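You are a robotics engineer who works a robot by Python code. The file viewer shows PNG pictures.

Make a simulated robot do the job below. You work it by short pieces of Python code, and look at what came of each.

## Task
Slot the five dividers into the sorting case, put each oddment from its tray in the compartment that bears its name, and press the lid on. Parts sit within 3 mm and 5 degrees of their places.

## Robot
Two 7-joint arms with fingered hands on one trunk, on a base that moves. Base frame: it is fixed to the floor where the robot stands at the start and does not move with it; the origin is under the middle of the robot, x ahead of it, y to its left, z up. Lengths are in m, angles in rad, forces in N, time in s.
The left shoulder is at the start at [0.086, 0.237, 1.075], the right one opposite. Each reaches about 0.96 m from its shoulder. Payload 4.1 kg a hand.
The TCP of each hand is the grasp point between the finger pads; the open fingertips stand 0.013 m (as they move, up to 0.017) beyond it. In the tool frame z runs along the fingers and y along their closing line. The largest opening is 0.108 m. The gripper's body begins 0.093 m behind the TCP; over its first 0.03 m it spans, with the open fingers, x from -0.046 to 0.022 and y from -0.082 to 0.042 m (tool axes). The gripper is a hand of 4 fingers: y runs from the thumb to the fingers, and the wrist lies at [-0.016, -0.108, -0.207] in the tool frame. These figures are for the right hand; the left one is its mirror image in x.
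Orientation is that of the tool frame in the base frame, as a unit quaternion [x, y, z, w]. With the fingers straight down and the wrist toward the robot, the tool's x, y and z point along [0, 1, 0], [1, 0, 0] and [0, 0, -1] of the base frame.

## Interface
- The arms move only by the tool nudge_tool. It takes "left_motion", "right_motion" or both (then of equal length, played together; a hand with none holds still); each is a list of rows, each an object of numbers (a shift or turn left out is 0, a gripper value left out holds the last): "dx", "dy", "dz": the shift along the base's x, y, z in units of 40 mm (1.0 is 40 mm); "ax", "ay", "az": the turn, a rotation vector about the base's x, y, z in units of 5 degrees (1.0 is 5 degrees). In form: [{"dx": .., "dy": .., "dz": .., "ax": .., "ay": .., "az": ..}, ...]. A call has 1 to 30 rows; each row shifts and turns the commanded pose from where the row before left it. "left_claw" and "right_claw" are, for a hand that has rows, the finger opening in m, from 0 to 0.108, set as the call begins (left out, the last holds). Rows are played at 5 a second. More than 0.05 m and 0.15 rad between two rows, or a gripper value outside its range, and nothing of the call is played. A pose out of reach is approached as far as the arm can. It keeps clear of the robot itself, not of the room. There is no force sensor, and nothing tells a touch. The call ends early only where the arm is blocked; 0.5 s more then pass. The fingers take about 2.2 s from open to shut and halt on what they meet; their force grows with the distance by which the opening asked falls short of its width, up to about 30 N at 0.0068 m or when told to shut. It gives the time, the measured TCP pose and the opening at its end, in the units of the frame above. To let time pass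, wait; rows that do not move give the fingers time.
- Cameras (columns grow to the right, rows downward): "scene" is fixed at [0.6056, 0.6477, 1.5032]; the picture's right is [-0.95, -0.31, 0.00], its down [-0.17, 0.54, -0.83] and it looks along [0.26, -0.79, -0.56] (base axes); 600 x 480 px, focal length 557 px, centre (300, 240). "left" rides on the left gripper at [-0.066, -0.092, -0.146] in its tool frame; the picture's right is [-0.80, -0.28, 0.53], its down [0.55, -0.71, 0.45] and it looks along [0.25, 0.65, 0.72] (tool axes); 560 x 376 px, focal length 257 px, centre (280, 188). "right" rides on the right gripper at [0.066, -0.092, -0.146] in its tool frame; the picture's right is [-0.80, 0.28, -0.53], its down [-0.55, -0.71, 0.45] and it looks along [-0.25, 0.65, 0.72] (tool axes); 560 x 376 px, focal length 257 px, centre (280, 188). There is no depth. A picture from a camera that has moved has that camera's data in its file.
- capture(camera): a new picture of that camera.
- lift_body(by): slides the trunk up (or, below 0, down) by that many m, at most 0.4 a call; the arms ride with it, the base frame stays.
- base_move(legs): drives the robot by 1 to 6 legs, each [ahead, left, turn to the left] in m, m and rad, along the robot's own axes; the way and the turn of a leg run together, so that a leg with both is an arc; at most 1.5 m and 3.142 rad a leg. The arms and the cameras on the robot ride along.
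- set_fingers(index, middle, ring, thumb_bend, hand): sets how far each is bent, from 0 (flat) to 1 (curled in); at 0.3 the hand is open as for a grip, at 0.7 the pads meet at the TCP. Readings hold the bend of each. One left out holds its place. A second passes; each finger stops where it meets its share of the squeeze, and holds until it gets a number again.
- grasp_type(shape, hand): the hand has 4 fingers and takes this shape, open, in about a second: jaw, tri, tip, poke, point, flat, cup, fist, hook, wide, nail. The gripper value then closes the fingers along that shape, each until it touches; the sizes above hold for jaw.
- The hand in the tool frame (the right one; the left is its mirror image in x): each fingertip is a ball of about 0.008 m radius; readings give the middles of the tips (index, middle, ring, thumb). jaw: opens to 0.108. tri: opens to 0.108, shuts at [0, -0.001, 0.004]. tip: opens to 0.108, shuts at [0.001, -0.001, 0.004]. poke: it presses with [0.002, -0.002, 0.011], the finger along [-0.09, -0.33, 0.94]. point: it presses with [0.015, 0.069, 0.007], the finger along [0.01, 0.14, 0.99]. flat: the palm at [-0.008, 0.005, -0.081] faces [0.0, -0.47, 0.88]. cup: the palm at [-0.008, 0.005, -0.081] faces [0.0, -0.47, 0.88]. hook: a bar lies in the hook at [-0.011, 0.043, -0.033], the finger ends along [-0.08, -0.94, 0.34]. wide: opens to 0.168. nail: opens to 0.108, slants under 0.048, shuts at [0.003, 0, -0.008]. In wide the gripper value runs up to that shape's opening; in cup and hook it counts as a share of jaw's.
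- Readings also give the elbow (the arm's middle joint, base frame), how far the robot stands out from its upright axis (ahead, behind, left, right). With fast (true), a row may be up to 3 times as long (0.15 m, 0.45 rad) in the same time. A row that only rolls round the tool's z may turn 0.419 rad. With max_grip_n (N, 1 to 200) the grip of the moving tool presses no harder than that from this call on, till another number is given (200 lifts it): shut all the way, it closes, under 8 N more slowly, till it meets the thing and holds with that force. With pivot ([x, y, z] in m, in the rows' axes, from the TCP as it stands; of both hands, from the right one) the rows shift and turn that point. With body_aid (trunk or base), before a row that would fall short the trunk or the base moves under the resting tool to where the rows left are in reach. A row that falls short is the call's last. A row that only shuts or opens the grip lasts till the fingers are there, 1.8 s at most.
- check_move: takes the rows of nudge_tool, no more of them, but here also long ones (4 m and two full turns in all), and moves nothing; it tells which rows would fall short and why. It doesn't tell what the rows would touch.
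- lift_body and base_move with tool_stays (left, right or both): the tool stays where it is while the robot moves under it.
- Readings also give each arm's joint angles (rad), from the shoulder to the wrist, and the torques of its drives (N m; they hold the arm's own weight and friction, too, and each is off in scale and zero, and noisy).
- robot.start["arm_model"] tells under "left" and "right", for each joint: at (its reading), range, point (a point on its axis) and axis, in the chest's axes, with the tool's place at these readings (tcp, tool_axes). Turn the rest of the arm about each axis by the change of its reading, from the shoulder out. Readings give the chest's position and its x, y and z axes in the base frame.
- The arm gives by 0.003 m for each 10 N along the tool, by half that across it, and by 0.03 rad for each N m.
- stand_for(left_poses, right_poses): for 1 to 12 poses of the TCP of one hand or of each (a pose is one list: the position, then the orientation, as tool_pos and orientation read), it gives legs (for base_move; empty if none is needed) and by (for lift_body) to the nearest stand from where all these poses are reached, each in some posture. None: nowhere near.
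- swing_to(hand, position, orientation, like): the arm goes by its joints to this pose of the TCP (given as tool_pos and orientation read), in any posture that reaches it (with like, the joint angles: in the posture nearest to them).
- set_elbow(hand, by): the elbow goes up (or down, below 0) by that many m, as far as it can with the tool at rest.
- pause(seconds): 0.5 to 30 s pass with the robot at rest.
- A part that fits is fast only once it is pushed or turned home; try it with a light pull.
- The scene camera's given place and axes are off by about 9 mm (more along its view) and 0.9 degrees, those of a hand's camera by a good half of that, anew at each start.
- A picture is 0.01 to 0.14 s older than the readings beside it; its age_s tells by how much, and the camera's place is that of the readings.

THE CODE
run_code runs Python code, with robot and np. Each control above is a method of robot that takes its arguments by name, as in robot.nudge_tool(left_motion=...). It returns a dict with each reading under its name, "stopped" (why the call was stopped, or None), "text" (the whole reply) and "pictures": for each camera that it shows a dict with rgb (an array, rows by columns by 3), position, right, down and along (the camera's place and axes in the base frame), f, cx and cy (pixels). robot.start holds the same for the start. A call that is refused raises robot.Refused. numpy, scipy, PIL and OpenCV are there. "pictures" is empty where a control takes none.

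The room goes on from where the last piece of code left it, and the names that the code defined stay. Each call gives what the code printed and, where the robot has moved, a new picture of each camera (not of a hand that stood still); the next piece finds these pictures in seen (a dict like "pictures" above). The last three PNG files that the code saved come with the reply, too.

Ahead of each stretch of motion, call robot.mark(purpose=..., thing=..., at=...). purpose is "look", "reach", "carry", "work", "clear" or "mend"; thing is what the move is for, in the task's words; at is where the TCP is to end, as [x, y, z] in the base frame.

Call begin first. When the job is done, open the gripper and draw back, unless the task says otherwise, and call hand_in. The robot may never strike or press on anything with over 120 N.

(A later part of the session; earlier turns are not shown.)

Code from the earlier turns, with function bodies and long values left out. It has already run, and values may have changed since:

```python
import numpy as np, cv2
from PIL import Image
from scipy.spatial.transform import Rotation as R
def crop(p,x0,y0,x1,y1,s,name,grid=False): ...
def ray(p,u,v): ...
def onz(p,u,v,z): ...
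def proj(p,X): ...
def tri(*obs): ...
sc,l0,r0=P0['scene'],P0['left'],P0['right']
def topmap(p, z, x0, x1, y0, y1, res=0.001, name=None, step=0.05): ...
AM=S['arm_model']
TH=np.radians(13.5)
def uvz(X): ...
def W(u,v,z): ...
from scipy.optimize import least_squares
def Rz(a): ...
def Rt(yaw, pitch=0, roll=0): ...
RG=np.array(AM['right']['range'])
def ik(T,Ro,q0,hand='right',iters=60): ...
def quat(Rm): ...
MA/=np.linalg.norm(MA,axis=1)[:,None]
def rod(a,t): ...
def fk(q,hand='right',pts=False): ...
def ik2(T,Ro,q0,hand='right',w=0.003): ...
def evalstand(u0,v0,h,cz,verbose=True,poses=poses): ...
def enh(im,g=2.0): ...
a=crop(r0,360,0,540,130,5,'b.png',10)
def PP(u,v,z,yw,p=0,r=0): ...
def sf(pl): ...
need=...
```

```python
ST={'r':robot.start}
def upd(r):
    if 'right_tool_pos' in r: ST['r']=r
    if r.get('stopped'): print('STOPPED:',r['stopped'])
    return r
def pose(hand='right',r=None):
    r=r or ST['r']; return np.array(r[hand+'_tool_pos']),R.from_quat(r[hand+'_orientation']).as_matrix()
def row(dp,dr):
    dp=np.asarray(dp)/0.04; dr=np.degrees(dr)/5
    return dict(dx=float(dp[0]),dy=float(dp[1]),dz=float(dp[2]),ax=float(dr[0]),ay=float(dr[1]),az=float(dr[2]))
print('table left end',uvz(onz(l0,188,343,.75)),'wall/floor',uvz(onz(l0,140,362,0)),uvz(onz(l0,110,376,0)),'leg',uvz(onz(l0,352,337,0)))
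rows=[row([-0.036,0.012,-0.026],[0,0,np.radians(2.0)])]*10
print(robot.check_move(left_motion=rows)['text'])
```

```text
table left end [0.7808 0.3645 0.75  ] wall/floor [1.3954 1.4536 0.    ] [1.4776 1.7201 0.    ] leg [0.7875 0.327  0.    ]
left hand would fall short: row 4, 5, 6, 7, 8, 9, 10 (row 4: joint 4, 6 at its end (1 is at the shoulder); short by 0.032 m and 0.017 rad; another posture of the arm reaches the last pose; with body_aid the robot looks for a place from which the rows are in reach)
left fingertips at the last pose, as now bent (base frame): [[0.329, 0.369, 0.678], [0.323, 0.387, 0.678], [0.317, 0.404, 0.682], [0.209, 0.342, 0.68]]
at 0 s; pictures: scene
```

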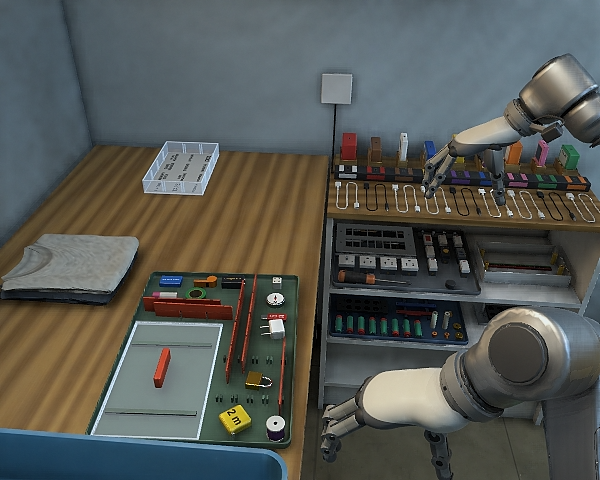

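```python
def bez(pts,n):
    pts=np.array(pts,float); out=[]
    for t in np.linspace(0,1,n+1):
        p=pts.copy()
        while len(p)>1: p=p[:-1]*(1-t)+p[1:]*t
        out.append(p[0])
    return np.array(out)
for ctrl,endp in [([-0.08,0.03,-0.36],[-0.37,0.12,-0.50]),([-0.05,0.05,-0.40],[-0.36,0.14,-0.52])]:
    b=bez([[0,0,0],ctrl,endp],18)
    rows=[row(d,[0,0,np.radians(0.8)]) for d in np.diff(b,axis=0)]
    print(np.linalg.norm(np.diff(b,axis=0),axis=1).max(),robot.check_move(left_motion=rows)['text'])
```

```text
0.040613730659990306 every row is in reach
left fingertips at the last pose, as now bent (base frame): [[0.32, 0.363, 0.438], [0.316, 0.382, 0.438], [0.311, 0.399, 0.442], [0.198, 0.348, 0.44]]
0.04440623357420569 every row is in reach
left fingertips at the last pose, as now bent (base frame): [[0.33, 0.383, 0.418], [0.326, 0.402, 0.418], [0.321, 0.419, 0.422], [0.207, 0.368, 0.42]]
at 0 s; pictures: scene
```

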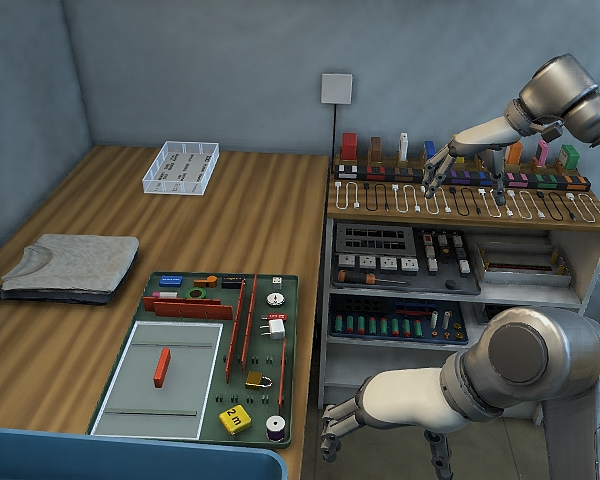

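```python
robot.mark(purpose='reach',thing='first long divider',at=[1.1,-0.2,1.17])
r=upd(robot.lift_body(by=0.17))
b=bez([[0,0,0],[-0.08,0.03,-0.36],[-0.42,0.13,-0.50]],18)
rows=[row(d,[0,0,np.radians(0.8)]) for d in np.diff(b,axis=0)]
c=robot.check_move(left_motion=rows);print(c['text'])
if 'every row' in c['text']:
    r=upd(robot.nudge_tool(left_motion=rows)); print(r['text'])
    def leg_to(u,v,h):
        x,y,hd=ST['r']['robot x, y, heading']
        d=(W(u,v,0)-[x,y,0]); d=(Rz(-hd)@d)[:2]; t=TH+np.radians(h)-hd
        Vm=np.array([[np.sin(t)/t,-(1-np.cos(t))/t],[(1-np.cos(t))/t,np.sin(t)/t]]) if abs(t)>1e-4 else np.eye(2)
        a=np.linalg.solve(Vm,d); return [float(a[0]),float(a[1]),float(t)]
    lg=leg_to(0.39,-0.29,15);print(lg)
    r=upd(robot.base_move(legs=[lg])); print(r['text']); print(uvz(np.r_[r['robot x, y, heading'][:2],0]))
```

```text
every row is in reach
left fingertips at the last pose, as now bent (base frame): [[0.27, 0.373, 0.608], [0.266, 0.392, 0.608], [0.261, 0.409, 0.612], [0.147, 0.358, 0.61]]
t: 6.8
left_tool_pos: [0.2078, 0.3671, 0.6123]
left_orientation: [0.612, 0.791, -0.002, -0.001]
left_grip_width: 0.1077
left_shape: jaw
left_bend: [0.3, 0.3, 0.3, 0.3]
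left_fingertips: [[-0.0094, 0.0617, 0.0033], [0.0108, 0.0623, 0.0046], [0.0278, 0.0619, -0.0001], [0.0068, -0.0613, 0.0027]]
left_joint angles: [-0.723, 0.695, -0.525, 1.883, -0.646, -0.593, 1.422]
left_joint torques: [-5.77, 8.85, 2.14, 6.19, -0.87, 0.18, 0.03]
left_elbow: [-0.1638, 0.4487, 1.0063]
right_tool_pos: [0.6016, -0.2739, 1.1728]
right_orientation: [0.707, 0.707, -0.001, -0.001]
right_grip_width: 0.1078
right_shape: jaw
right_bend: [0.3, 0.3, 0.3, 0.3]
right_fingertips: [[0.0091, 0.0612, 0.004], [-0.0102, 0.0615, 0.0037], [-0.0281, 0.0624, -0.0002], [-0.0066, -0.0617, 0.0015]]
right_joint angles: [1.033, 1.21, -0.6, 2.241, 1.143, -1.644, 1.117]
right_joint torques: [18.88, 10.73, 9.06, -1.38, -1.66, 0.45, -0.02]
right_elbow: [0.3148, -0.5467, 1.2327]
left joints allow a turn about the tool's z of: [5.585, -1.745]
trunk travel left (down, up): [-0.745, 0.195]
robot x, y, heading: [0.0034, 0.0026, 0.003]
stands out: [0.683, 0.289, 0.53, 0.621]
chest position: [0.002, -0.0008, 1.2379]
chest axes: [[1.0, -0.0002, -0.0011], [0.0002, 1.0, 0.0003], [0.0011, -0.0003, 1.0]]
[0.38570623848921076, -0.3003864206009392, 0.4944188368183839]
t: 10.1
left_tool_pos: [0.4557, 0.2272, 0.611]
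left_orientation: [0.401, 0.916, -0.003, -0.001]
left_grip_width: 0.1077
left_shape: jaw
left_bend: [0.3, 0.3, 0.3, 0.3]
left_fingertips: [[-0.0094, 0.0617, 0.0033], [0.0108, 0.0623, 0.0046], [0.0278, 0.0619, -0.0001], [0.0068, -0.0613, 0.0027]]
left_joint angles: [-0.721, 0.695, -0.527, 1.883, -0.644, -0.597, 1.421]
left_joint torques: [-6.61, 9.65, 2.53, 6.02, -1.07, 0.27, 0.13]
left_elbow: [0.0914, 0.1276, 1.0082]
right_tool_pos: [1.1055, -0.1527, 1.1725]
right_orientation: [0.514, 0.858, -0.002, -0.001]
right_grip_width: 0.1078
right_shape: jaw
right_bend: [0.3, 0.3, 0.3, 0.3]
right_fingertips: [[0.0091, 0.0612, 0.004], [-0.0102, 0.0615, 0.0037], [-0.0281, 0.0624, -0.0002], [-0.0066, -0.0617, 0.0015]]
right_joint angles: [1.033, 1.21, -0.6, 2.241, 1.143, -1.644, 1.117]
right_joint torques: [18.31, 11.33, 9.69, -0.51, -1.49, 0.18, 0.04]
right_elbow: [0.9811, -0.5276, 1.2333]
trunk travel left (down, up): [-0.745, 0.195]
robot x, y, heading: [0.4465, -0.1923, 0.488]
stands out: [0.685, 0.289, 0.53, 0.621]
chest position: [0.4461, -0.1934, 1.2383]
chest axes: [[0.8828, 0.4698, -0.0021], [-0.4698, 0.8828, 0.0003], [0.002, 0.0007, 1.0]]
[ 0.3893 -0.2912  0.    ]
at 10 s; pictures: scene, right, left
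```

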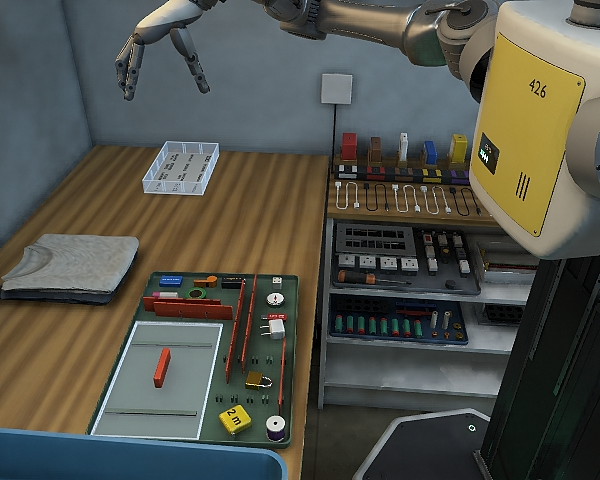

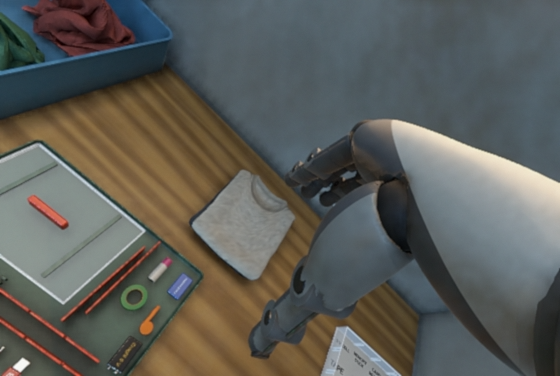

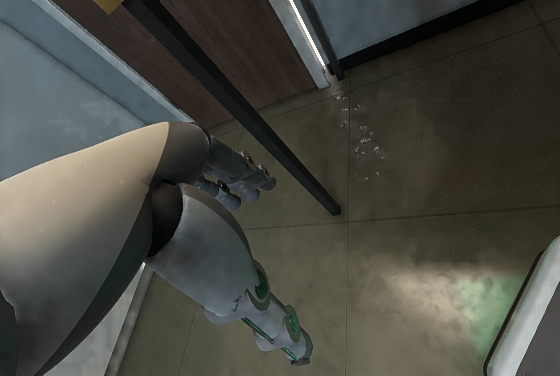

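```python
P1=dict(seen); r1=ST['r']
def rob(X,r=None):
    x,y,h=(r or ST['r'])['robot x, y, heading']; return Rz(-h)@(X-[x,y,0])
crop(P1['scene'],330,380,560,480,4,'a.png',10)
for z in (0.15,0.2,0.25,0.3,0.35):
    print(z,[rob(onz(P1['scene'],*uv,z))[:2].round(3) for uv in [(352,479),(396,418),(470,408),(490,416),(476,452)]],[rob(onz(P1['left'],*uv,z))[:2].round(3) for uv in [(487,375),(490,362),(548,248),(559,238)]])
```

```text
0.15 [array([ 0.25 , -0.158]), array([ 0.074, -0.325]), array([-0.155, -0.322]), array([-0.201, -0.284]), array([-0.109, -0.178])] [array([0.092, 0.27 ]), array([0.108, 0.259]), array([0.261, 0.104]), array([0.273, 0.083])]
0.2 [array([ 0.26 , -0.127]), array([ 0.091, -0.289]), array([-0.13 , -0.285]), array([-0.174, -0.249]), array([-0.085, -0.147])] [array([0.095, 0.271]), array([0.11, 0.26]), array([0.25 , 0.119]), array([0.262, 0.099])]
0.25 [array([ 0.271, -0.097]), array([ 0.108, -0.252]), array([-0.104, -0.249]), array([-0.147, -0.214]), array([-0.061, -0.115])] [array([0.098, 0.272]), array([0.112, 0.262]), array([0.24 , 0.133]), array([0.25 , 0.115])]
0.3 [array([ 0.281, -0.066]), array([ 0.125, -0.215]), array([-0.079, -0.212]), array([-0.12 , -0.179]), array([-0.037, -0.084])] [array([0.102, 0.273]), array([0.114, 0.264]), array([0.229, 0.148]), array([0.239, 0.132])]
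0.35 [array([ 0.292, -0.036]), array([ 0.142, -0.179]), array([-0.053, -0.176]), array([-0.093, -0.144]), array([-0.014, -0.053])] [array([0.105, 0.273]), array([0.116, 0.266]), array([0.219, 0.162]), array([0.227, 0.148])]
at 10 s; pictures: a.png
```

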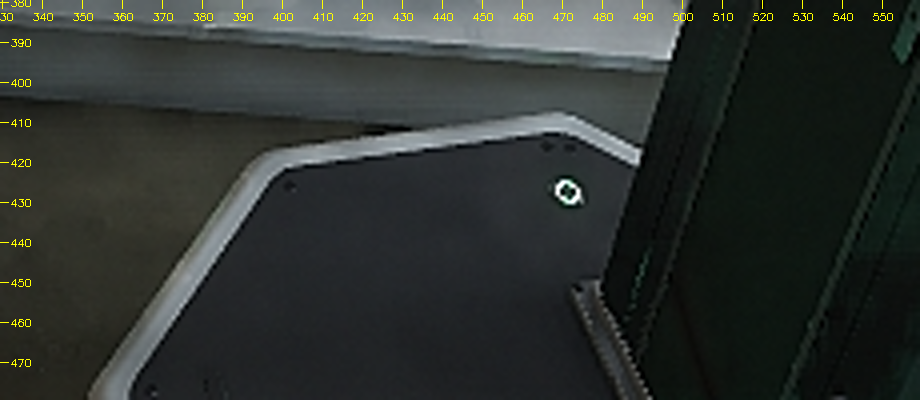

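```python
poses2={'Lpick':(0.9,-0.3,0.78,0),'Lpickhi':(0.9,-0.3,0.87,0),'Lput':(1.22,-0.937,0.79,0),'Spick':(1.04,-0.333,0.78,90),'Sput':(1.193,-1.0,0.785,-90),'Sputhi':(1.193,-0.875,0.86,-90),'S1':(0.823,-0.166,0.78,0),'S1hi':(0.823,-0.166,0.87,0),'spool':(0.82,-0.06,0.77,30),'pad':(0.86,-0.14,0.765,90),'lid':(1.03,-0.16,0.78,0),'far':(1.25,-1.03,0.77,-45),'far60':(1.25,-1.03,0.77,-65),'die':(0.86,-0.434,0.765,30),'chg':(0.85,-0.27,0.765,90),'chghi':(0.85,-0.32,0.86,90),'eras':(1.09,-0.42,0.765,90)}
for st in [(0.50,-0.40,15,1.24),(0.54,-0.40,15,1.24),(0.54,-0.40,15,1.30),(0.54,-0.40,25,1.27),(0.58,-0.40,15,1.3),(0.58,-0.40,8,1.3),(0.50,-0.40,25,1.27),(0.56,-0.38,15,1.33)]:
    print(st,evalstand(*st,verbose=False,poses=poses2))
```

```text
(0.5, -0.4, 15, 1.24) Lpick:0.22(j6) Lpickhi:0.14(j4) Lput:1.18(j4) Spick:0.62(j4) Sput:0.66(j6) Sputhi:0.38(j6) S1:0.22(j6) S1hi:0.22(j7) spool:0.32(j2) pad:0.66(j4) lid:0.49(j6) far:0.91(j4) far60:0.82(j4) die:0.17(j4) chg:0.35(j4) chghi:0.10(j4) eras:0.72(j4)
(0.54, -0.4, 15, 1.24) Lpick:0.17(j6) Lpickhi:0.08(j4) Lput:1.04(j4) Spick:0.51(j4) Sput:0.61(j6) Sputhi:0.39(j6) S1:0.19(j6) S1hi:0.12(j7) spool:0.26(j2) pad:0.61(j4) lid:0.44(j6) far:1.12(j4) far60:1.03(j6) die:0.14(j4) chg:0.30(j4) chghi:0.00(j4) eras:0.59(j4)
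(0.54, -0.4, 15, 1.3) Lpick:0.32(j6) Lpickhi:0.29(j2) Lput:1.18(j4) Spick:0.65(j4) Sput:0.69(j6) Sputhi:0.43(j6) S1:0.15(j6) S1hi:0.20(j6) spool:0.24(j2) pad:0.62(j2) lid:0.46(j6) far:0.92(j4) far60:0.85(j4) die:0.32(j4) chg:0.46(j4) chghi:0.14(j4) eras:0.73(j4)
(0.54, -0.4, 25, 1.27) Lpick:0.24(j6) Lpickhi:0.05(j4) Lput:0.96(j1) Spick:0.46(j4) Sput:0.70(j6) Sputhi:0.47(j6) S1:0.20(j2) S1hi:0.03(j7) spool:0.38(j6) pad:0.58(j4) lid:0.39(j6) far:1.10(j4) far60:1.05(j7) die:0.19(j4) chg:0.31(j4) chghi:0.05(j4) eras:0.55(j4)
(0.58, -0.4, 15, 1.3) Lpick:0.33(j6) Lpickhi:0.27(j2) Lput:1.09(j4) Spick:0.55(j4) Sput:0.65(j6) Sputhi:0.39(j6) S1:0.20(j2) S1hi:0.13(j7) spool:0.19(j2) pad:0.59(j2) lid:0.39(j6) far:1.10(j4) far60:1.07(j4) die:0.31(j4) chg:0.42(j4) chghi:0.12(j4) eras:0.62(j4)
(0.58, -0.4, 8, 1.3) Lpick:0.35(j6) Lpickhi:0.14(j6) Lput:1.10(j4) Spick:0.64(j4) Sput:0.59(j6) Sputhi:0.37(j6) S1:0.17(j2) S1hi:0.15(j2) spool:0.11(j2) pad:0.51(j2) lid:0.38(j2) far:1.01(j4) far60:0.96(j4) die:0.33(j4) chg:0.47(j4) chghi:0.14(j4) eras:0.70(j4)
(0.5, -0.4, 25, 1.27) Lpick:0.30(j6) Lpickhi:0.09(j4) Lput:1.08(j2) Spick:0.56(j4) Sput:0.77(j6) Sputhi:0.51(j6) S1:0.17(j6) S1hi:0.13(j7) spool:0.44(j6) pad:0.62(j4) lid:0.45(j6) far:0.92(j4) far60:0.87(j4) die:0.21(j4) chg:0.35(j4) chghi:0.09(j4) eras:0.66(j4)
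(0.56, -0.38, 15, 1.33) Lpick:0.39(j6) Lpickhi:0.23(j6) Lput:1.22(j4) Spick:0.65(j4) Sput:0.75(j6) Sputhi:0.46(j6) S1:0.23(j6) S1hi:0.14(j6) spool:0.25(j2) pad:0.63(j2) lid:0.45(j6) far:0.81(j4) far60:0.76(j4) die:0.40(j4) chg:0.49(j4) chghi:0.16(j4) eras:0.74(j4)
at 10 s; pictures: none, as the robot has not moved
```

```python
for st in [(0.48,-0.39,15,1.27),(0.50,-0.39,15,1.29),(0.50,-0.39,18,1.29),(0.52,-0.39,15,1.32),(0.48,-0.39,20,1.28),(0.52,-0.39,18,1.31)]:
    print(st,evalstand(*st,verbose=False,poses=poses2))
evalstand(0.51,-0.39,17,1.30,poses=poses2)
```

```text
(0.48, -0.39, 15, 1.27) Lpick:0.25(j6) Lpickhi:0.21(j4) Lput:1.10(j4) Spick:0.73(j4) Sput:0.71(j6) Sputhi:0.44(j6) S1:0.24(j6) S1hi:0.27(j6) spool:0.35(j2) pad:0.69(j2) lid:0.53(j6) far:0.55(j4) far60:0.35(j4) die:0.26(j4) chg:0.44(j4) chghi:0.15(j4) eras:0.85(j4)
(0.5, -0.39, 15, 1.29) Lpick:0.26(j6) Lpickhi:0.15(j6) Lput:1.14(j4) Spick:0.72(j4) Sput:0.70(j6) Sputhi:0.45(j6) S1:0.20(j6) S1hi:0.24(j6) spool:0.31(j2) pad:0.67(j2) lid:0.51(j6) far:0.64(j4) far60:0.51(j4) die:0.31(j4) chg:0.46(j4) chghi:0.16(j4) eras:0.83(j4)
(0.5, -0.39, 18, 1.29) Lpick:0.29(j6) Lpickhi:0.17(j6) Lput:1.18(j4) Spick:0.68(j4) Sput:0.75(j6) Sputhi:0.46(j6) S1:0.20(j6) S1hi:0.22(j6) spool:0.36(j2) pad:0.71(j2) lid:0.49(j6) far:0.70(j4) far60:0.58(j4) die:0.29(j4) chg:0.43(j4) chghi:0.14(j4) eras:0.79(j4)
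(0.52, -0.39, 15, 1.32) Lpick:0.33(j6) Lpickhi:0.28(j6) Lput:1.14(j4) Spick:0.74(j4) Sput:0.75(j6) Sputhi:0.48(j6) S1:0.25(j6) S1hi:0.20(j6) spool:0.28(j2) pad:0.64(j2) lid:0.52(j6) far:0.63(j4) far60:0.52(j4) die:0.39(j4) chg:0.52(j4) chghi:0.20(j4) eras:0.84(j4)
(0.48, -0.39, 20, 1.28) Lpick:0.33(j6) Lpickhi:0.18(j4) Lput:1.13(j4) Spick:0.68(j4) Sput:0.76(j6) Sputhi:0.47(j6) S1:0.21(j6) S1hi:0.23(j6) spool:0.42(j2) pad:0.70(j4) lid:0.51(j6) far:0.60(j4) far60:0.46(j4) die:0.27(j4) chg:0.42(j4) chghi:0.14(j4) eras:0.80(j4)
(0.52, -0.39, 18, 1.31) Lpick:0.31(j6) Lpickhi:0.24(j6) Lput:1.19(j4) Spick:0.67(j4) Sput:0.76(j6) Sputhi:0.48(j6) S1:0.17(j6) S1hi:0.19(j6) spool:0.32(j2) pad:0.68(j2) lid:0.47(j6) far:0.75(j4) far60:0.65(j4) die:0.34(j4) chg:0.47(j4) chghi:0.16(j4) eras:0.77(j4)
Lpick [ 0.16  0.26 -1.2   1.91 -0.4  -1.7   1.5 ] 0.0 0.31 elbow [ 0.74 -0.64  0.93]
Lpickhi [ 0.01  0.03 -0.97  2.07 -0.6  -1.79  1.06] 0.0001 0.21 elbow [ 0.66 -0.58  0.92]
Lput [ 0.19  1.25 -0.73  1.21  1.09 -0.36  0.46] 0.0 1.18 elbow [ 0.82 -0.92  1.17]
Spick [ 0.54  0.72 -1.05  1.83  0.98 -0.83 -0.27] 0.0 0.69 elbow [ 0.91 -0.74  1.06]
Sput [ 0.36  1.05 -0.7   1.    0.63 -1.27  2.  ] 0.0 0.73 elbow [ 0.86 -0.86  1.12]
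Sputhi [ 0.52  1.26 -1.    1.52  0.84 -1.53  2.37] 0.0 0.48 elbow [ 0.88 -0.88  1.2 ]
S1 [ 0.44 -0.   -1.52  1.66 -0.2  -1.87  1.86] 0.0001 0.13 elbow [ 0.78 -0.51  0.95]
S1hi [ 1.37  0.01 -1.93  2.04  0.79 -1.8   2.77] 0.0001 0.21 elbow [ 0.96 -0.38  1.2 ]
spool [ 0.72 -0.08 -1.66  1.48  0.04 -1.48  1.68] 0.0 0.32 elbow [ 0.85 -0.45  1.01]
pad [ 0.57  0.28 -1.36  1.76  0.42 -0.94  0.29] 0.0 0.68 elbow [ 0.87 -0.59  0.99]
lid [ 0.88  0.19 -1.54  1.47  0.27 -1.52  1.96] 0.0 0.49 elbow [ 0.94 -0.51  1.06]
far [ 0.45  1.09 -1.    0.74  0.85 -0.54  1.31] 0.0 0.71 elbow [ 0.88 -0.86  1.14]
far60 [ 0.52  1.   -0.99  0.63  0.8  -0.77  1.56] 0.0 0.59 elbow [ 0.9  -0.83  1.12]
die [-0.03  0.76 -1.21  2.19 -0.38 -1.17  1.2 ] 0.0 0.32 elbow [ 0.71 -0.83  1.  ]
chg [ 0.35  0.55 -1.27  2.06  0.39 -0.96  0.16] 0.0 0.46 elbow [ 0.83 -0.72  0.99]
chghi [ 0.71  0.84 -1.58  2.36  0.32 -0.89  0.61] 0.0002 0.15 elbow [ 0.94 -0.76  1.11]
eras [ 0.51  0.84 -0.96  1.72  1.26 -0.79 -0.58] 0.0 0.79 elbow [ 0.9  -0.78  1.08]
at 10 s; pictures: none, as the robot has not moved
```

```python
robot.mark(purpose='reach',thing='first long divider',at=[1.24,-0.19,1.24])
lg=leg_to(0.51,-0.39,17);print(lg)
r=upd(robot.base_move(legs=[lg])); print(uvz(np.r_[r['robot x, y, heading'][:2],0]),np.degrees(r['robot x, y, heading'][2]-TH))
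VIEWS=[]
def snap(cam='right',tag=''):
    r=robot.capture(camera=cam); upd(r); p=r['pictures'][cam]
    p=dict(p); p['tag']=tag; p['cam']=cam
    rr=r if 'right_tool_pos' in r else ST['r']
    p['T'],p['R']=pose('right',rr); p['tips']=np.array(rr['right_fingertips']); p['w']=rr['right_grip_width']
    VIEWS.append(p); return p
p=snap('right','stand low')
r=upd(robot.lift_body(by=0.07)); print(r['text'])
p=snap('right','stand hi'); print(robot.capture(camera='right').keys())
```

```text
[0.0894343541173147, -0.12782132628653714, 0.044325421858270486]
[ 0.5046 -0.3885  0.    ] 17.32512937803829
t: 13.5
left_tool_pos: [0.5742, 0.161, 0.6799]
left_orientation: [0.382, 0.924, -0.002, 0.0]
left_grip_width: 0.1077
left_shape: jaw
left_bend: [0.3, 0.3, 0.3, 0.3]
left_fingertips: [[-0.0094, 0.0617, 0.0033], [0.0108, 0.0623, 0.0046], [0.0278, 0.0619, -0.0001], [0.0068, -0.0613, 0.0027]]
left_joint angles: [-0.723, 0.696, -0.525, 1.885, -0.644, -0.597, 1.421]
left_joint torques: [-6.76, 9.57, 2.42, 6.52, -0.89, 0.15, 0.09]
left_elbow: [0.2152, 0.0416, 1.077]
right_tool_pos: [1.2408, -0.1893, 1.2417]
right_orientation: [0.495, 0.869, -0.002, -0.002]
right_grip_width: 0.1078
right_shape: jaw
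right_bend: [0.3, 0.3, 0.3, 0.3]
right_fingertips: [[0.0091, 0.0612, 0.004], [-0.0102, 0.0615, 0.0037], [-0.0281, 0.0624, -0.0002], [-0.0066, -0.0617, 0.0015]]
right_joint angles: [1.035, 1.21, -0.6, 2.239, 1.145, -1.646, 1.117]
right_joint torques: [18.39, 11.7, 9.45, -1.05, -1.53, 0.22, -0.01]
right_elbow: [1.1307, -0.5734, 1.3026]
trunk travel left (down, up): [-0.815, 0.125]
robot x, y, heading: [0.5812, -0.26, 0.538]
stands out: [0.684, 0.289, 0.531, 0.621]
chest position: [0.586, -0.2602, 1.3064]
chest axes: [[0.8606, 0.5093, -0.0018], [-0.5093, 0.8606, 0.0001], [0.0016, 0.0008, 1.0]]
dict_keys(['stopped', 'text', 'taken', 'pictures'])
at 13 s; pictures: scene, right, left
```

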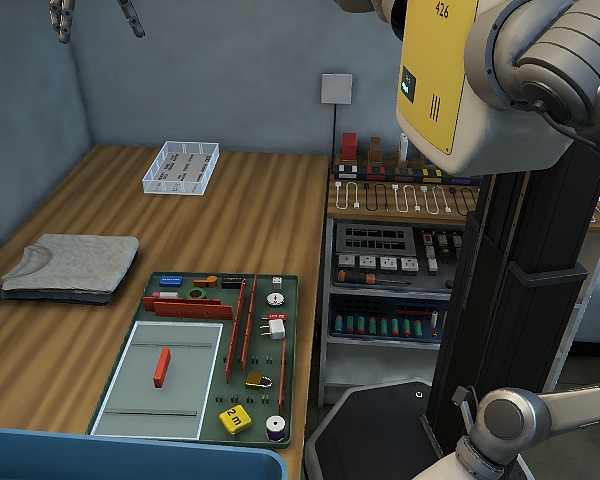

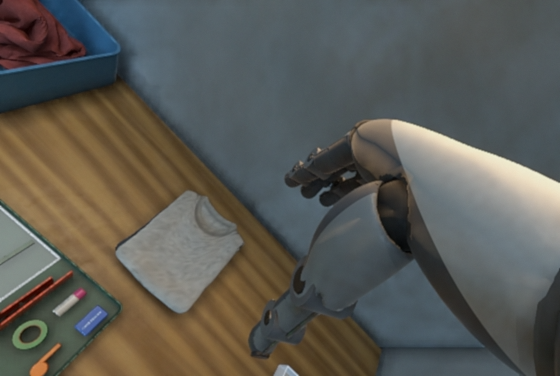

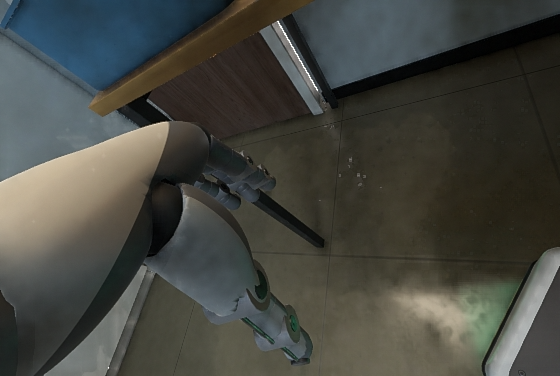

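```python
from scipy.spatial.transform import Slerp
def plan(wps,start=None,step=0.04,astep=0.12,blend=0.04,ease=True,minrows=1):
    """wps: list of (pos,Rot). Rounded corners, eased speed. returns rows, poses"""
    p0,R0_=start if start is not None else pose()
    Ps=[np.array(p0)]+[np.array(w[0],float) for w in wps]; Rs=[R0_]+[w[1] for w in wps]
    seg=[max(np.linalg.norm(Ps[i+1]-Ps[i])/step,np.linalg.norm(R.from_matrix(Rs[i+1]@Rs[i].T).as_rotvec())/astep,1e-6) for i in range(len(wps))]
    cum=np.r_[0,np.cumsum(seg)]; sl=Slerp(cum,R.from_matrix(Rs))
    def lin(s): s=np.clip(s,0,cum[-1]); return np.array([np.interp(s,cum,[p[k] for p in Ps]) for k in range(3)])
    def pos(s):
        for i in range(1,len(wps)):
            b=min(blend/step,seg[i-1]/2,seg[i]/2)
            if abs(s-cum[i])<b:
                t=(s-cum[i]+b)/(2*b); return (1-t)**2*lin(cum[i]-b)+2*t*(1-t)*Ps[i]+t*t*lin(cum[i]+b)
        return lin(s)
    L=cum[-1]
    if ease:
        n=max(minrows,int(np.ceil(L+(2 if L>2 else 1 if L>0.5 else 0))))
        w=np.array([min(1,(i+1)/3.,(n-i)/3.) for i in range(n)]); w=w/w.sum()*L
        while w.max()>1.0001:
            n+=1; w=np.array([min(1,(i+1)/3.,(n-i)/3.) for i in range(n)]); w=w/w.sum()*L
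    else:
        n=max(minrows,int(np.ceil(L))); w=np.full(n,L/n)
    ss=np.clip(np.r_[0,np.cumsum(w)],0,L)
    PS=[pos(s) for s in ss]; RS=sl(ss).as_matrix()
    rows=[row(PS[i+1]-PS[i],R.from_matrix(RS[i+1]@RS[i].T).as_rotvec()) for i in range(n)]
    return rows,list(zip(PS,RS))
def yawof(Rm): return np.degrees(np.arctan2(Rm[1,1],Rm[0,1])-TH)
def status():
    r=ST['r'];T,Rm=pose(); y=yawof(Rm); tilt=np.degrees(R.from_matrix(Rt(y).T@Rm).as_rotvec())
    print('t',r['t'],'uvz',uvz(T).round(4),'yaw %.2f'%y,'tilt',tilt.round(2),'w',r['right_grip_width'],'q',r['right_joint angles'],'elbow',uvz(np.array(r['right_elbow'])).round(2),'chest z',r['chest position'][2])
    print('  tips',r['right_fingertips'],'bend',r['right_bend'],'tq',r['right_joint torques'])
def chk(wps,**k):
    rows,_=plan(wps,**k); out=[]
    t=robot.check_move(right_motion=rows[:30])['text']; print(len(rows),t.split('\n')[0]); return 'every row' in t
def go(wps,claw=None,grip=None,quiet=False,**k):
    rows,ps=plan(wps,**k)
    for i in range(0,len(rows),30):
        rr=rows[i:i+30]
        t=robot.check_move(right_motion=rr)['text']
        if 'every row' not in t: print('NOT MOVED',t); return None
        kw={}
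        if claw is not None and i==0: kw['right_claw']=float(claw)
        if grip is not None: kw['max_grip_n']=grip
        r=upd(robot.nudge_tool(right_motion=rr,**kw))
        if r.get('stopped'): break
    if not quiet:
        status(); T,Rm=pose(); print('  err mm',(uvz(T-wps[-1][0])*1000).round(1),'deg',np.degrees(uvz(R.from_matrix(Rm@wps[-1][1].T).as_rotvec())).round(2))
    return r
def mark(purpose,thing,at): robot.mark(purpose=purpose,thing=thing,at=[float(x) for x in at])
status()
chk([(W(0.98,-0.35,1.0),Rt(8))])
chk([(W(0.98,-0.35,1.0),Rt(8)),(W(0.91,-0.30,0.88),Rt(3)),(W(0.90,-0.30,0.78),Rt(3))])
```

```text
t 13.5 uvz [ 1.1623 -0.4737  1.2417] yaw 17.17 tilt [0.31 0.09 0.  ] w 0.1078 q [1.035, 1.21, -0.6, 2.239, 1.145, -1.646, 1.117] elbow [ 0.97 -0.82  1.3 ] chest z 1.3064
  tips [[0.0091, 0.0612, 0.004], [-0.0102, 0.0615, 0.0037], [-0.0281, 0.0624, -0.0002], [-0.0066, -0.0617, 0.0015]] bend [0.3, 0.3, 0.3, 0.3] tq [18.39, 11.7, 9.45, -1.05, -1.53, 0.22, -0.01]
11 every row is in reach
17 every row is in reach
at 13 s; pictures: scene
```

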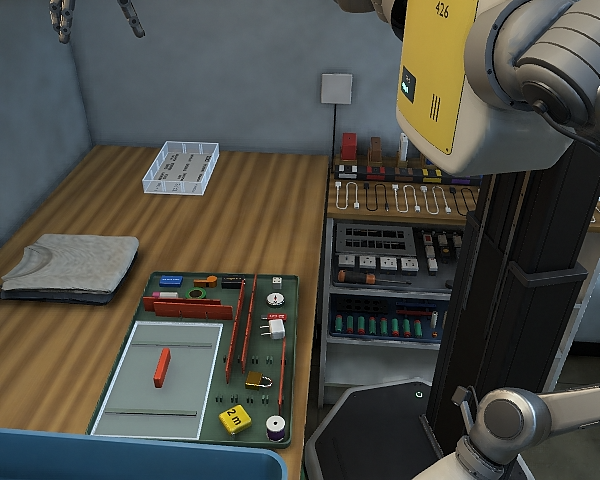

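```python
mark('reach','first long divider',W(0.90,-0.30,0.785))
r=upd(robot.grasp_type(shape='tri',hand='right')); status()
go([(W(0.96,-0.34,0.97),Rt(6))],claw=0.04)
pA=snap('right','in1')
crop(pA,0,0,560,376,2,'a.png',20)
```

```text
t 14.4 uvz [ 1.1618 -0.4736  1.243 ] yaw 17.17 tilt [0.16 0.04 0.  ] w 0.1052 q [1.037, 1.21, -0.599, 2.241, 1.145, -1.646, 1.117] elbow [ 0.97 -0.82  1.3 ] chest z 1.3064
  tips [[0.0098, 0.0615, 0.0033], [-0.0102, 0.0615, 0.0037], [-0.0277, -0.0081, -0.0555], [-0.0066, -0.0617, 0.0015]] bend [0.3, 0.3, 0.93, 0.31] tq [18.38, 10.81, 9.13, -0.85, -1.53, 0.26, 0.03]
t 18.0 uvz [ 0.9605 -0.3422  0.9699] yaw 6.29 tilt [-0.04 -0.25  0.  ] w 0.0415 q [0.749, 0.639, -1.335, 2.45, 0.232, -2.009, 1.798] elbow [ 0.96 -0.68  1.09] chest z 1.3093
  tips [[0.0092, 0.0272, 0.0039], [-0.0084, 0.0279, 0.0044], [-0.027, -0.0081, -0.0601], [-0.0014, -0.0301, 0.0032]] bend [0.55, 0.55, 0.95, 0.54] tq [15.08, 4.99, 6.36, 4.73, -1.43, -0.27, 0.07]
  err mm [ 0.5 -2.2 -0.1] deg [-0.25 -0.06  0.29]
at 18 s; pictures: scene, right, a.png
```

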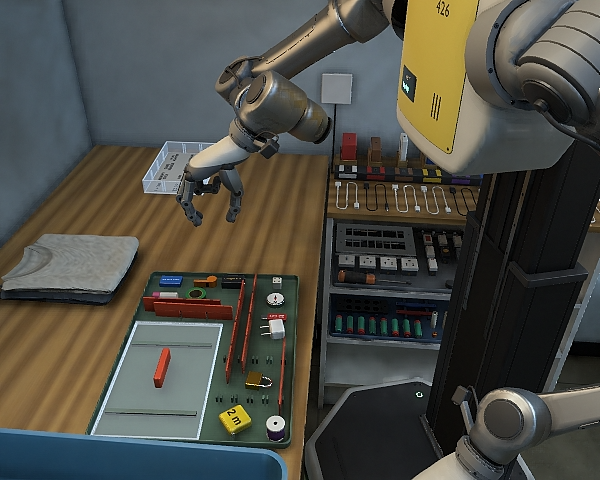

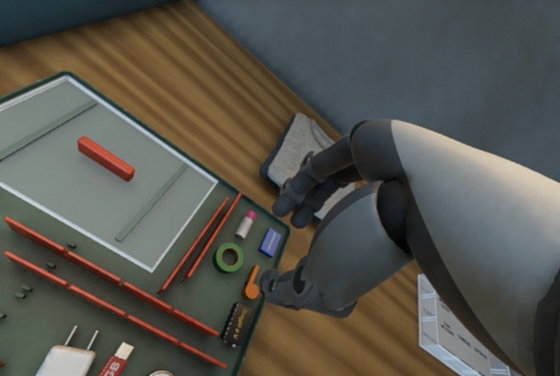

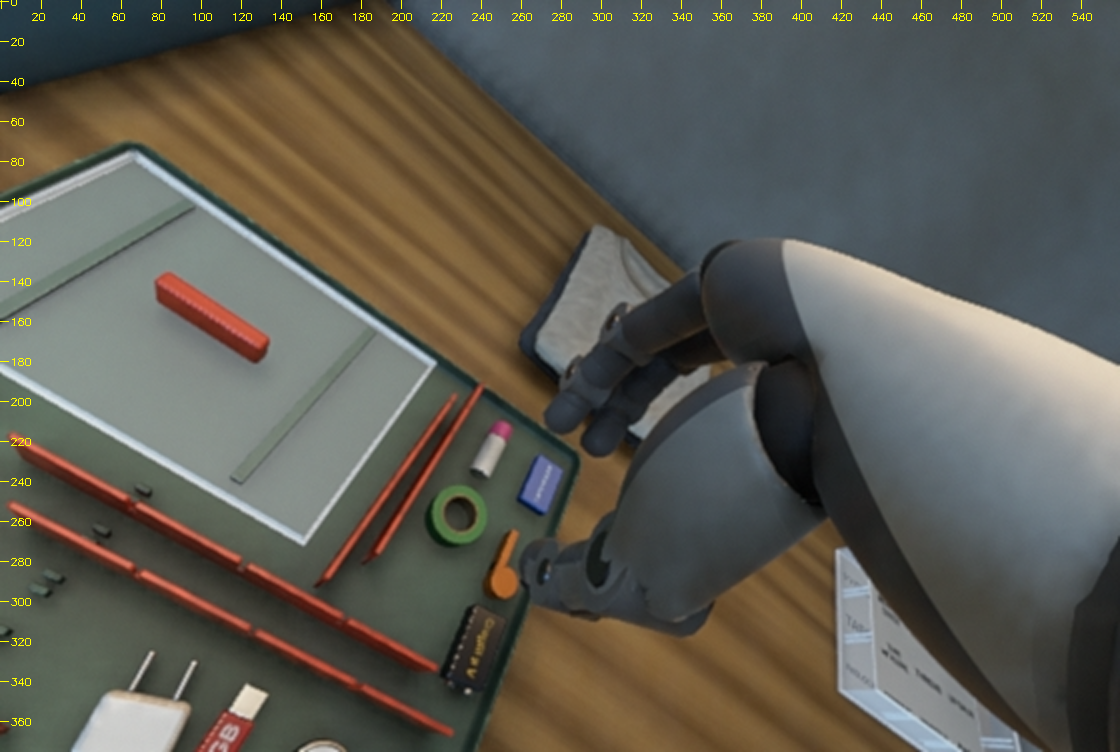

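```python
go([(W(0.905,-0.295,0.875),Rt(3))],claw=0.02)
pB=snap('right','in2'); sB=snap('scene','in2')
crop(pB,0,0,560,376,2,'a.png',20)
crop(sB,170,180,310,400,4,'b.png',20)
```

```text
t 19.4 uvz [ 0.9044 -0.2949  0.8748] yaw 2.60 tilt [-0.05  0.32 -0.  ] w 0.0197 q [0.665, 0.443, -1.541, 2.224, 0.049, -1.984, 1.948] elbow [ 0.92 -0.63  1.03] chest z 1.3079
  tips [[0.0103, 0.0168, 0.0041], [-0.0095, 0.0164, 0.0044], [-0.027, -0.0081, -0.0601], [0.0002, -0.018, 0.0026]] bend [0.63, 0.63, 0.95, 0.63] tq [13.12, 2.05, 6.01, 5.4, -1.55, -0.3, -0.11]
  err mm [-0.6  0.1 -0.2] deg [ 0.32 -0.03 -0.4 ]
at 19 s; pictures: scene, right, a.png, b.png
```

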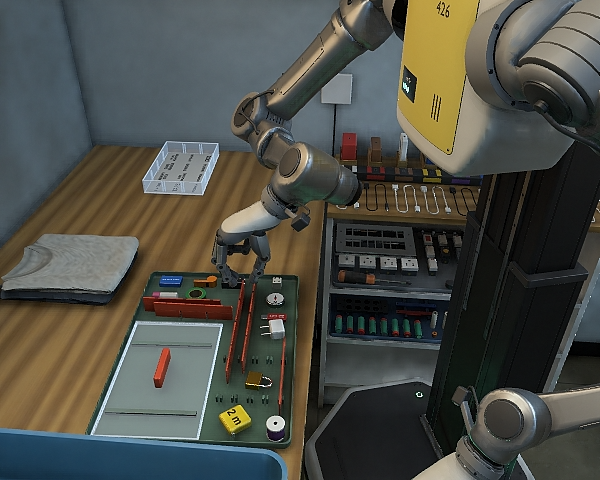

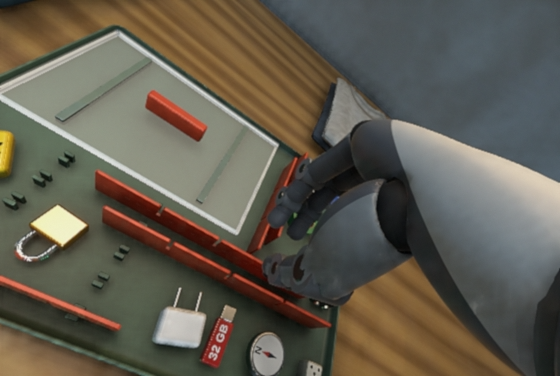

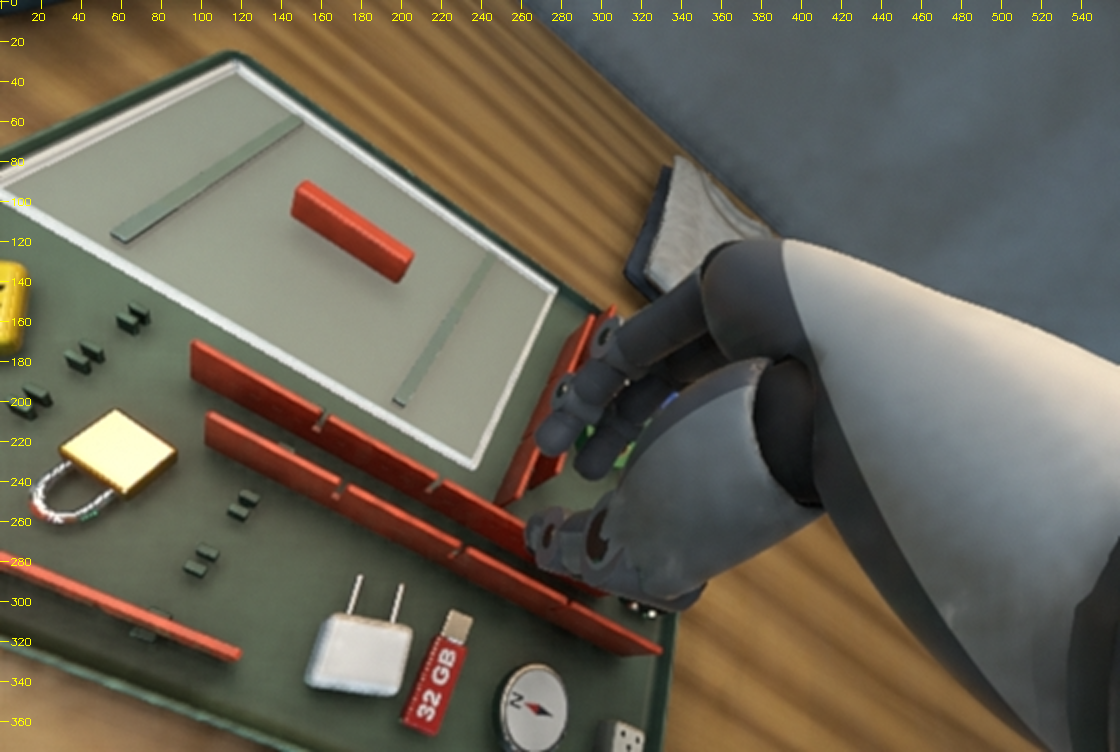

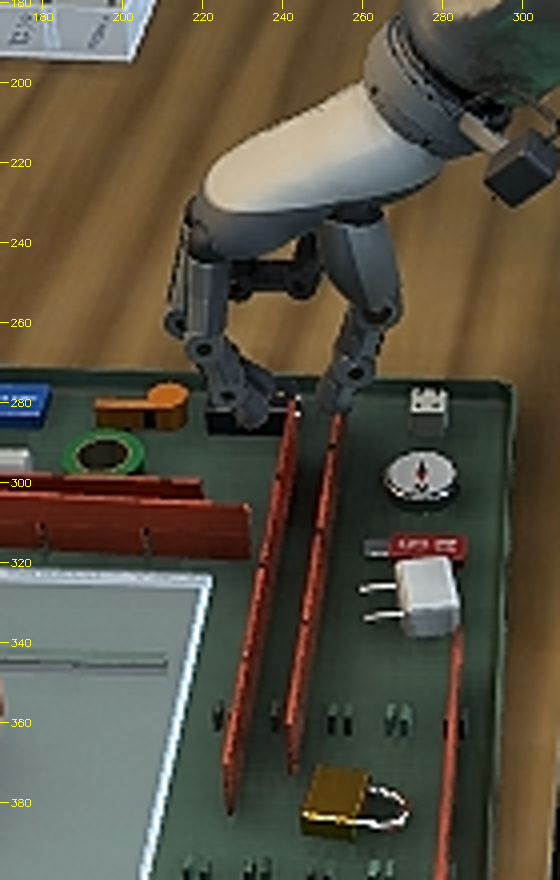

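```python
# nominal hand-eye from readings
def nominal(p):
    Rc=np.array([p['right'],p['down'],p['along']]).T
    return p['R'].T@(p['position']-p['T']),p['R'].T@Rc
for p in VIEWS:
    if p['cam']=='right': t,Rc=nominal(p); print(p['tag'],t,R.from_matrix(Rc).as_rotvec(),p.get('age_s'))
HE_t=np.mean([nominal(p)[0] for p in VIEWS if p['cam']=='right'],0); HE_R=R.from_matrix([nominal(p)[1] for p in VIEWS if p['cam']=='right']).mean().as_matrix()
def overlay(p,pts,box,s,name=None,circ=None,lines=None,grid=10,gain=1.0):
    x0,y0,x1,y1=box
    im=np.clip(p['rgb'].astype(float)*gain,0,255).astype(np.uint8)
    c=crop(im,x0,y0,x1,y1,s,'tmp.jpg',grid)
    f=lambda uv:(int(round(((uv[0]-x0+0.5)*s-0.5)*16)),int(round(((uv[1]-y0+0.5)*s-0.5)*16)))
    for i,uv in enumerate(pts if pts is not None else []):
        cv2.circle(c,f(uv),int(16*(circ[i]*s if circ is not None else 2)),(0,255,255),1,cv2.LINE_AA,4)
    for a,b in (lines or []):
        cv2.line(c,f(a),f(b),(0,255,0),1,cv2.LINE_AA,4)
    if name: Image.fromarray(c).save(name)
    return c
ims=[]
for p,box in [(VIEWS[1],(235,160,335,370)),(pA,(240,150,340,360)),(pB,(240,150,340,360))]:
    X=p['T']+p['tips']@p['R'].T; uv=proj(p,X); d=(X-p['position'])@p['along']
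    ims.append(overlay(p,uv,box,4,circ=0.008*p['f']/d,gain=1.8)); print(uv.round(1))
Image.fromarray(np.hstack(ims)).save('a.png')
X=pB['T']+pB['tips']@pB['R'].T; uv=proj(sB,X); d=(X-sB['position'])@sB['along']
overlay(sB,uv,(205,225,280,300),12,'b.png',circ=0.008*sB['f']/d,gain=1.5)
```

```text
stand low [ 0.066  -0.0925 -0.1464] [-0.5963  0.8406  2.4654] 0.041
stand hi [ 0.0645 -0.0915 -0.1452] [-0.5988  0.8441  2.4664] 0.014
in1 [ 0.0657 -0.092  -0.1474] [-0.5981  0.8406  2.467 ] 0.035
in2 [ 0.066  -0.0922 -0.1487] [-0.5967  0.8372  2.4646] 0.015
[[288.9 176.3]
 [306.6 188.2]
 [325.1 196.6]
 [256.4 339.7]]
[[277.8 206.9]
 [295.4 218.2]
 [373.9 244.5]
 [265.9 282.4]]
[[272.4 217. ]
 [292.6 230.9]
 [372.7 245.1]
 [269.8 264.1]]
at 19 s; pictures: a.png, b.png
```

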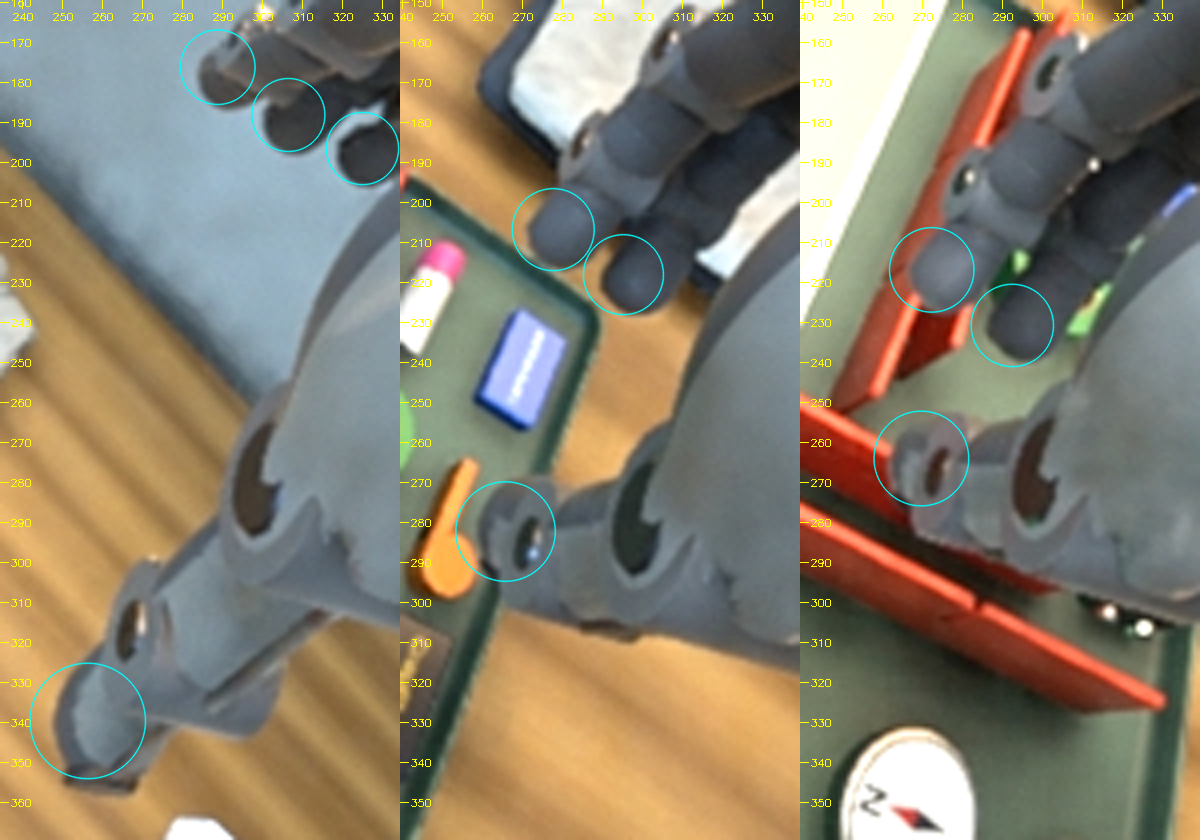

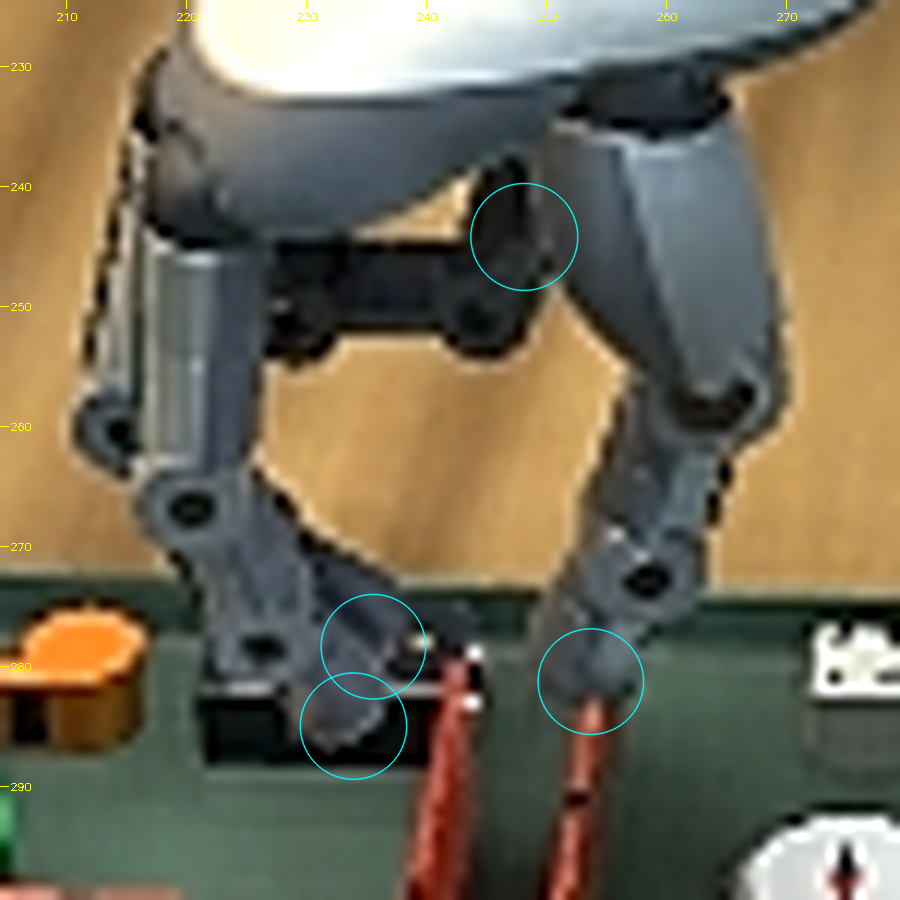

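```python
print(pB['position'],seen['right']['position'] if 'right' in seen else None, pB['T']+pB['R']@np.array([0.066,-0.092,-0.146]))
ims=[]
for i in range(4):
    r=robot.capture(camera='right'); p=r['pictures']['right']; print(p['position'],p['along'],p['age_s'],r['text'][:300],r['taken']); ims.append(p['rgb'].astype(float))
print(np.std(ims,0).mean(),np.abs(ims[-1]-pB['rgb']).mean())
g=lambda a:cv2.cvtColor(a.astype(np.float32),cv2.COLOR_RGB2GRAY)[:,:250]
print(cv2.phaseCorrelate(g(ims[-1]),g(pB['rgb'])))
```

```text
[ 0.8414 -0.0386  1.0238] [ 0.8414 -0.0386  1.0238] [ 0.8416 -0.0385  1.0211]
[ 0.8414 -0.0386  1.0238] [ 0.6912 -0.0541 -0.7205] 0.015 taken 
[ 0.8414 -0.0386  1.0238] [ 0.6912 -0.0541 -0.7205] 0.015 taken 
[ 0.8414 -0.0386  1.0238] [ 0.6912 -0.0541 -0.7205] 0.015 taken 
[ 0.8414 -0.0386  1.0238] [ 0.6912 -0.0541 -0.7205] 0.015 taken 
5.121500571473165 15.009891084093212
((-0.0002508979920321508, 0.005274537589883721), 0.9639574378331502)
at 19 s; pictures: none, as the robot has not moved
```

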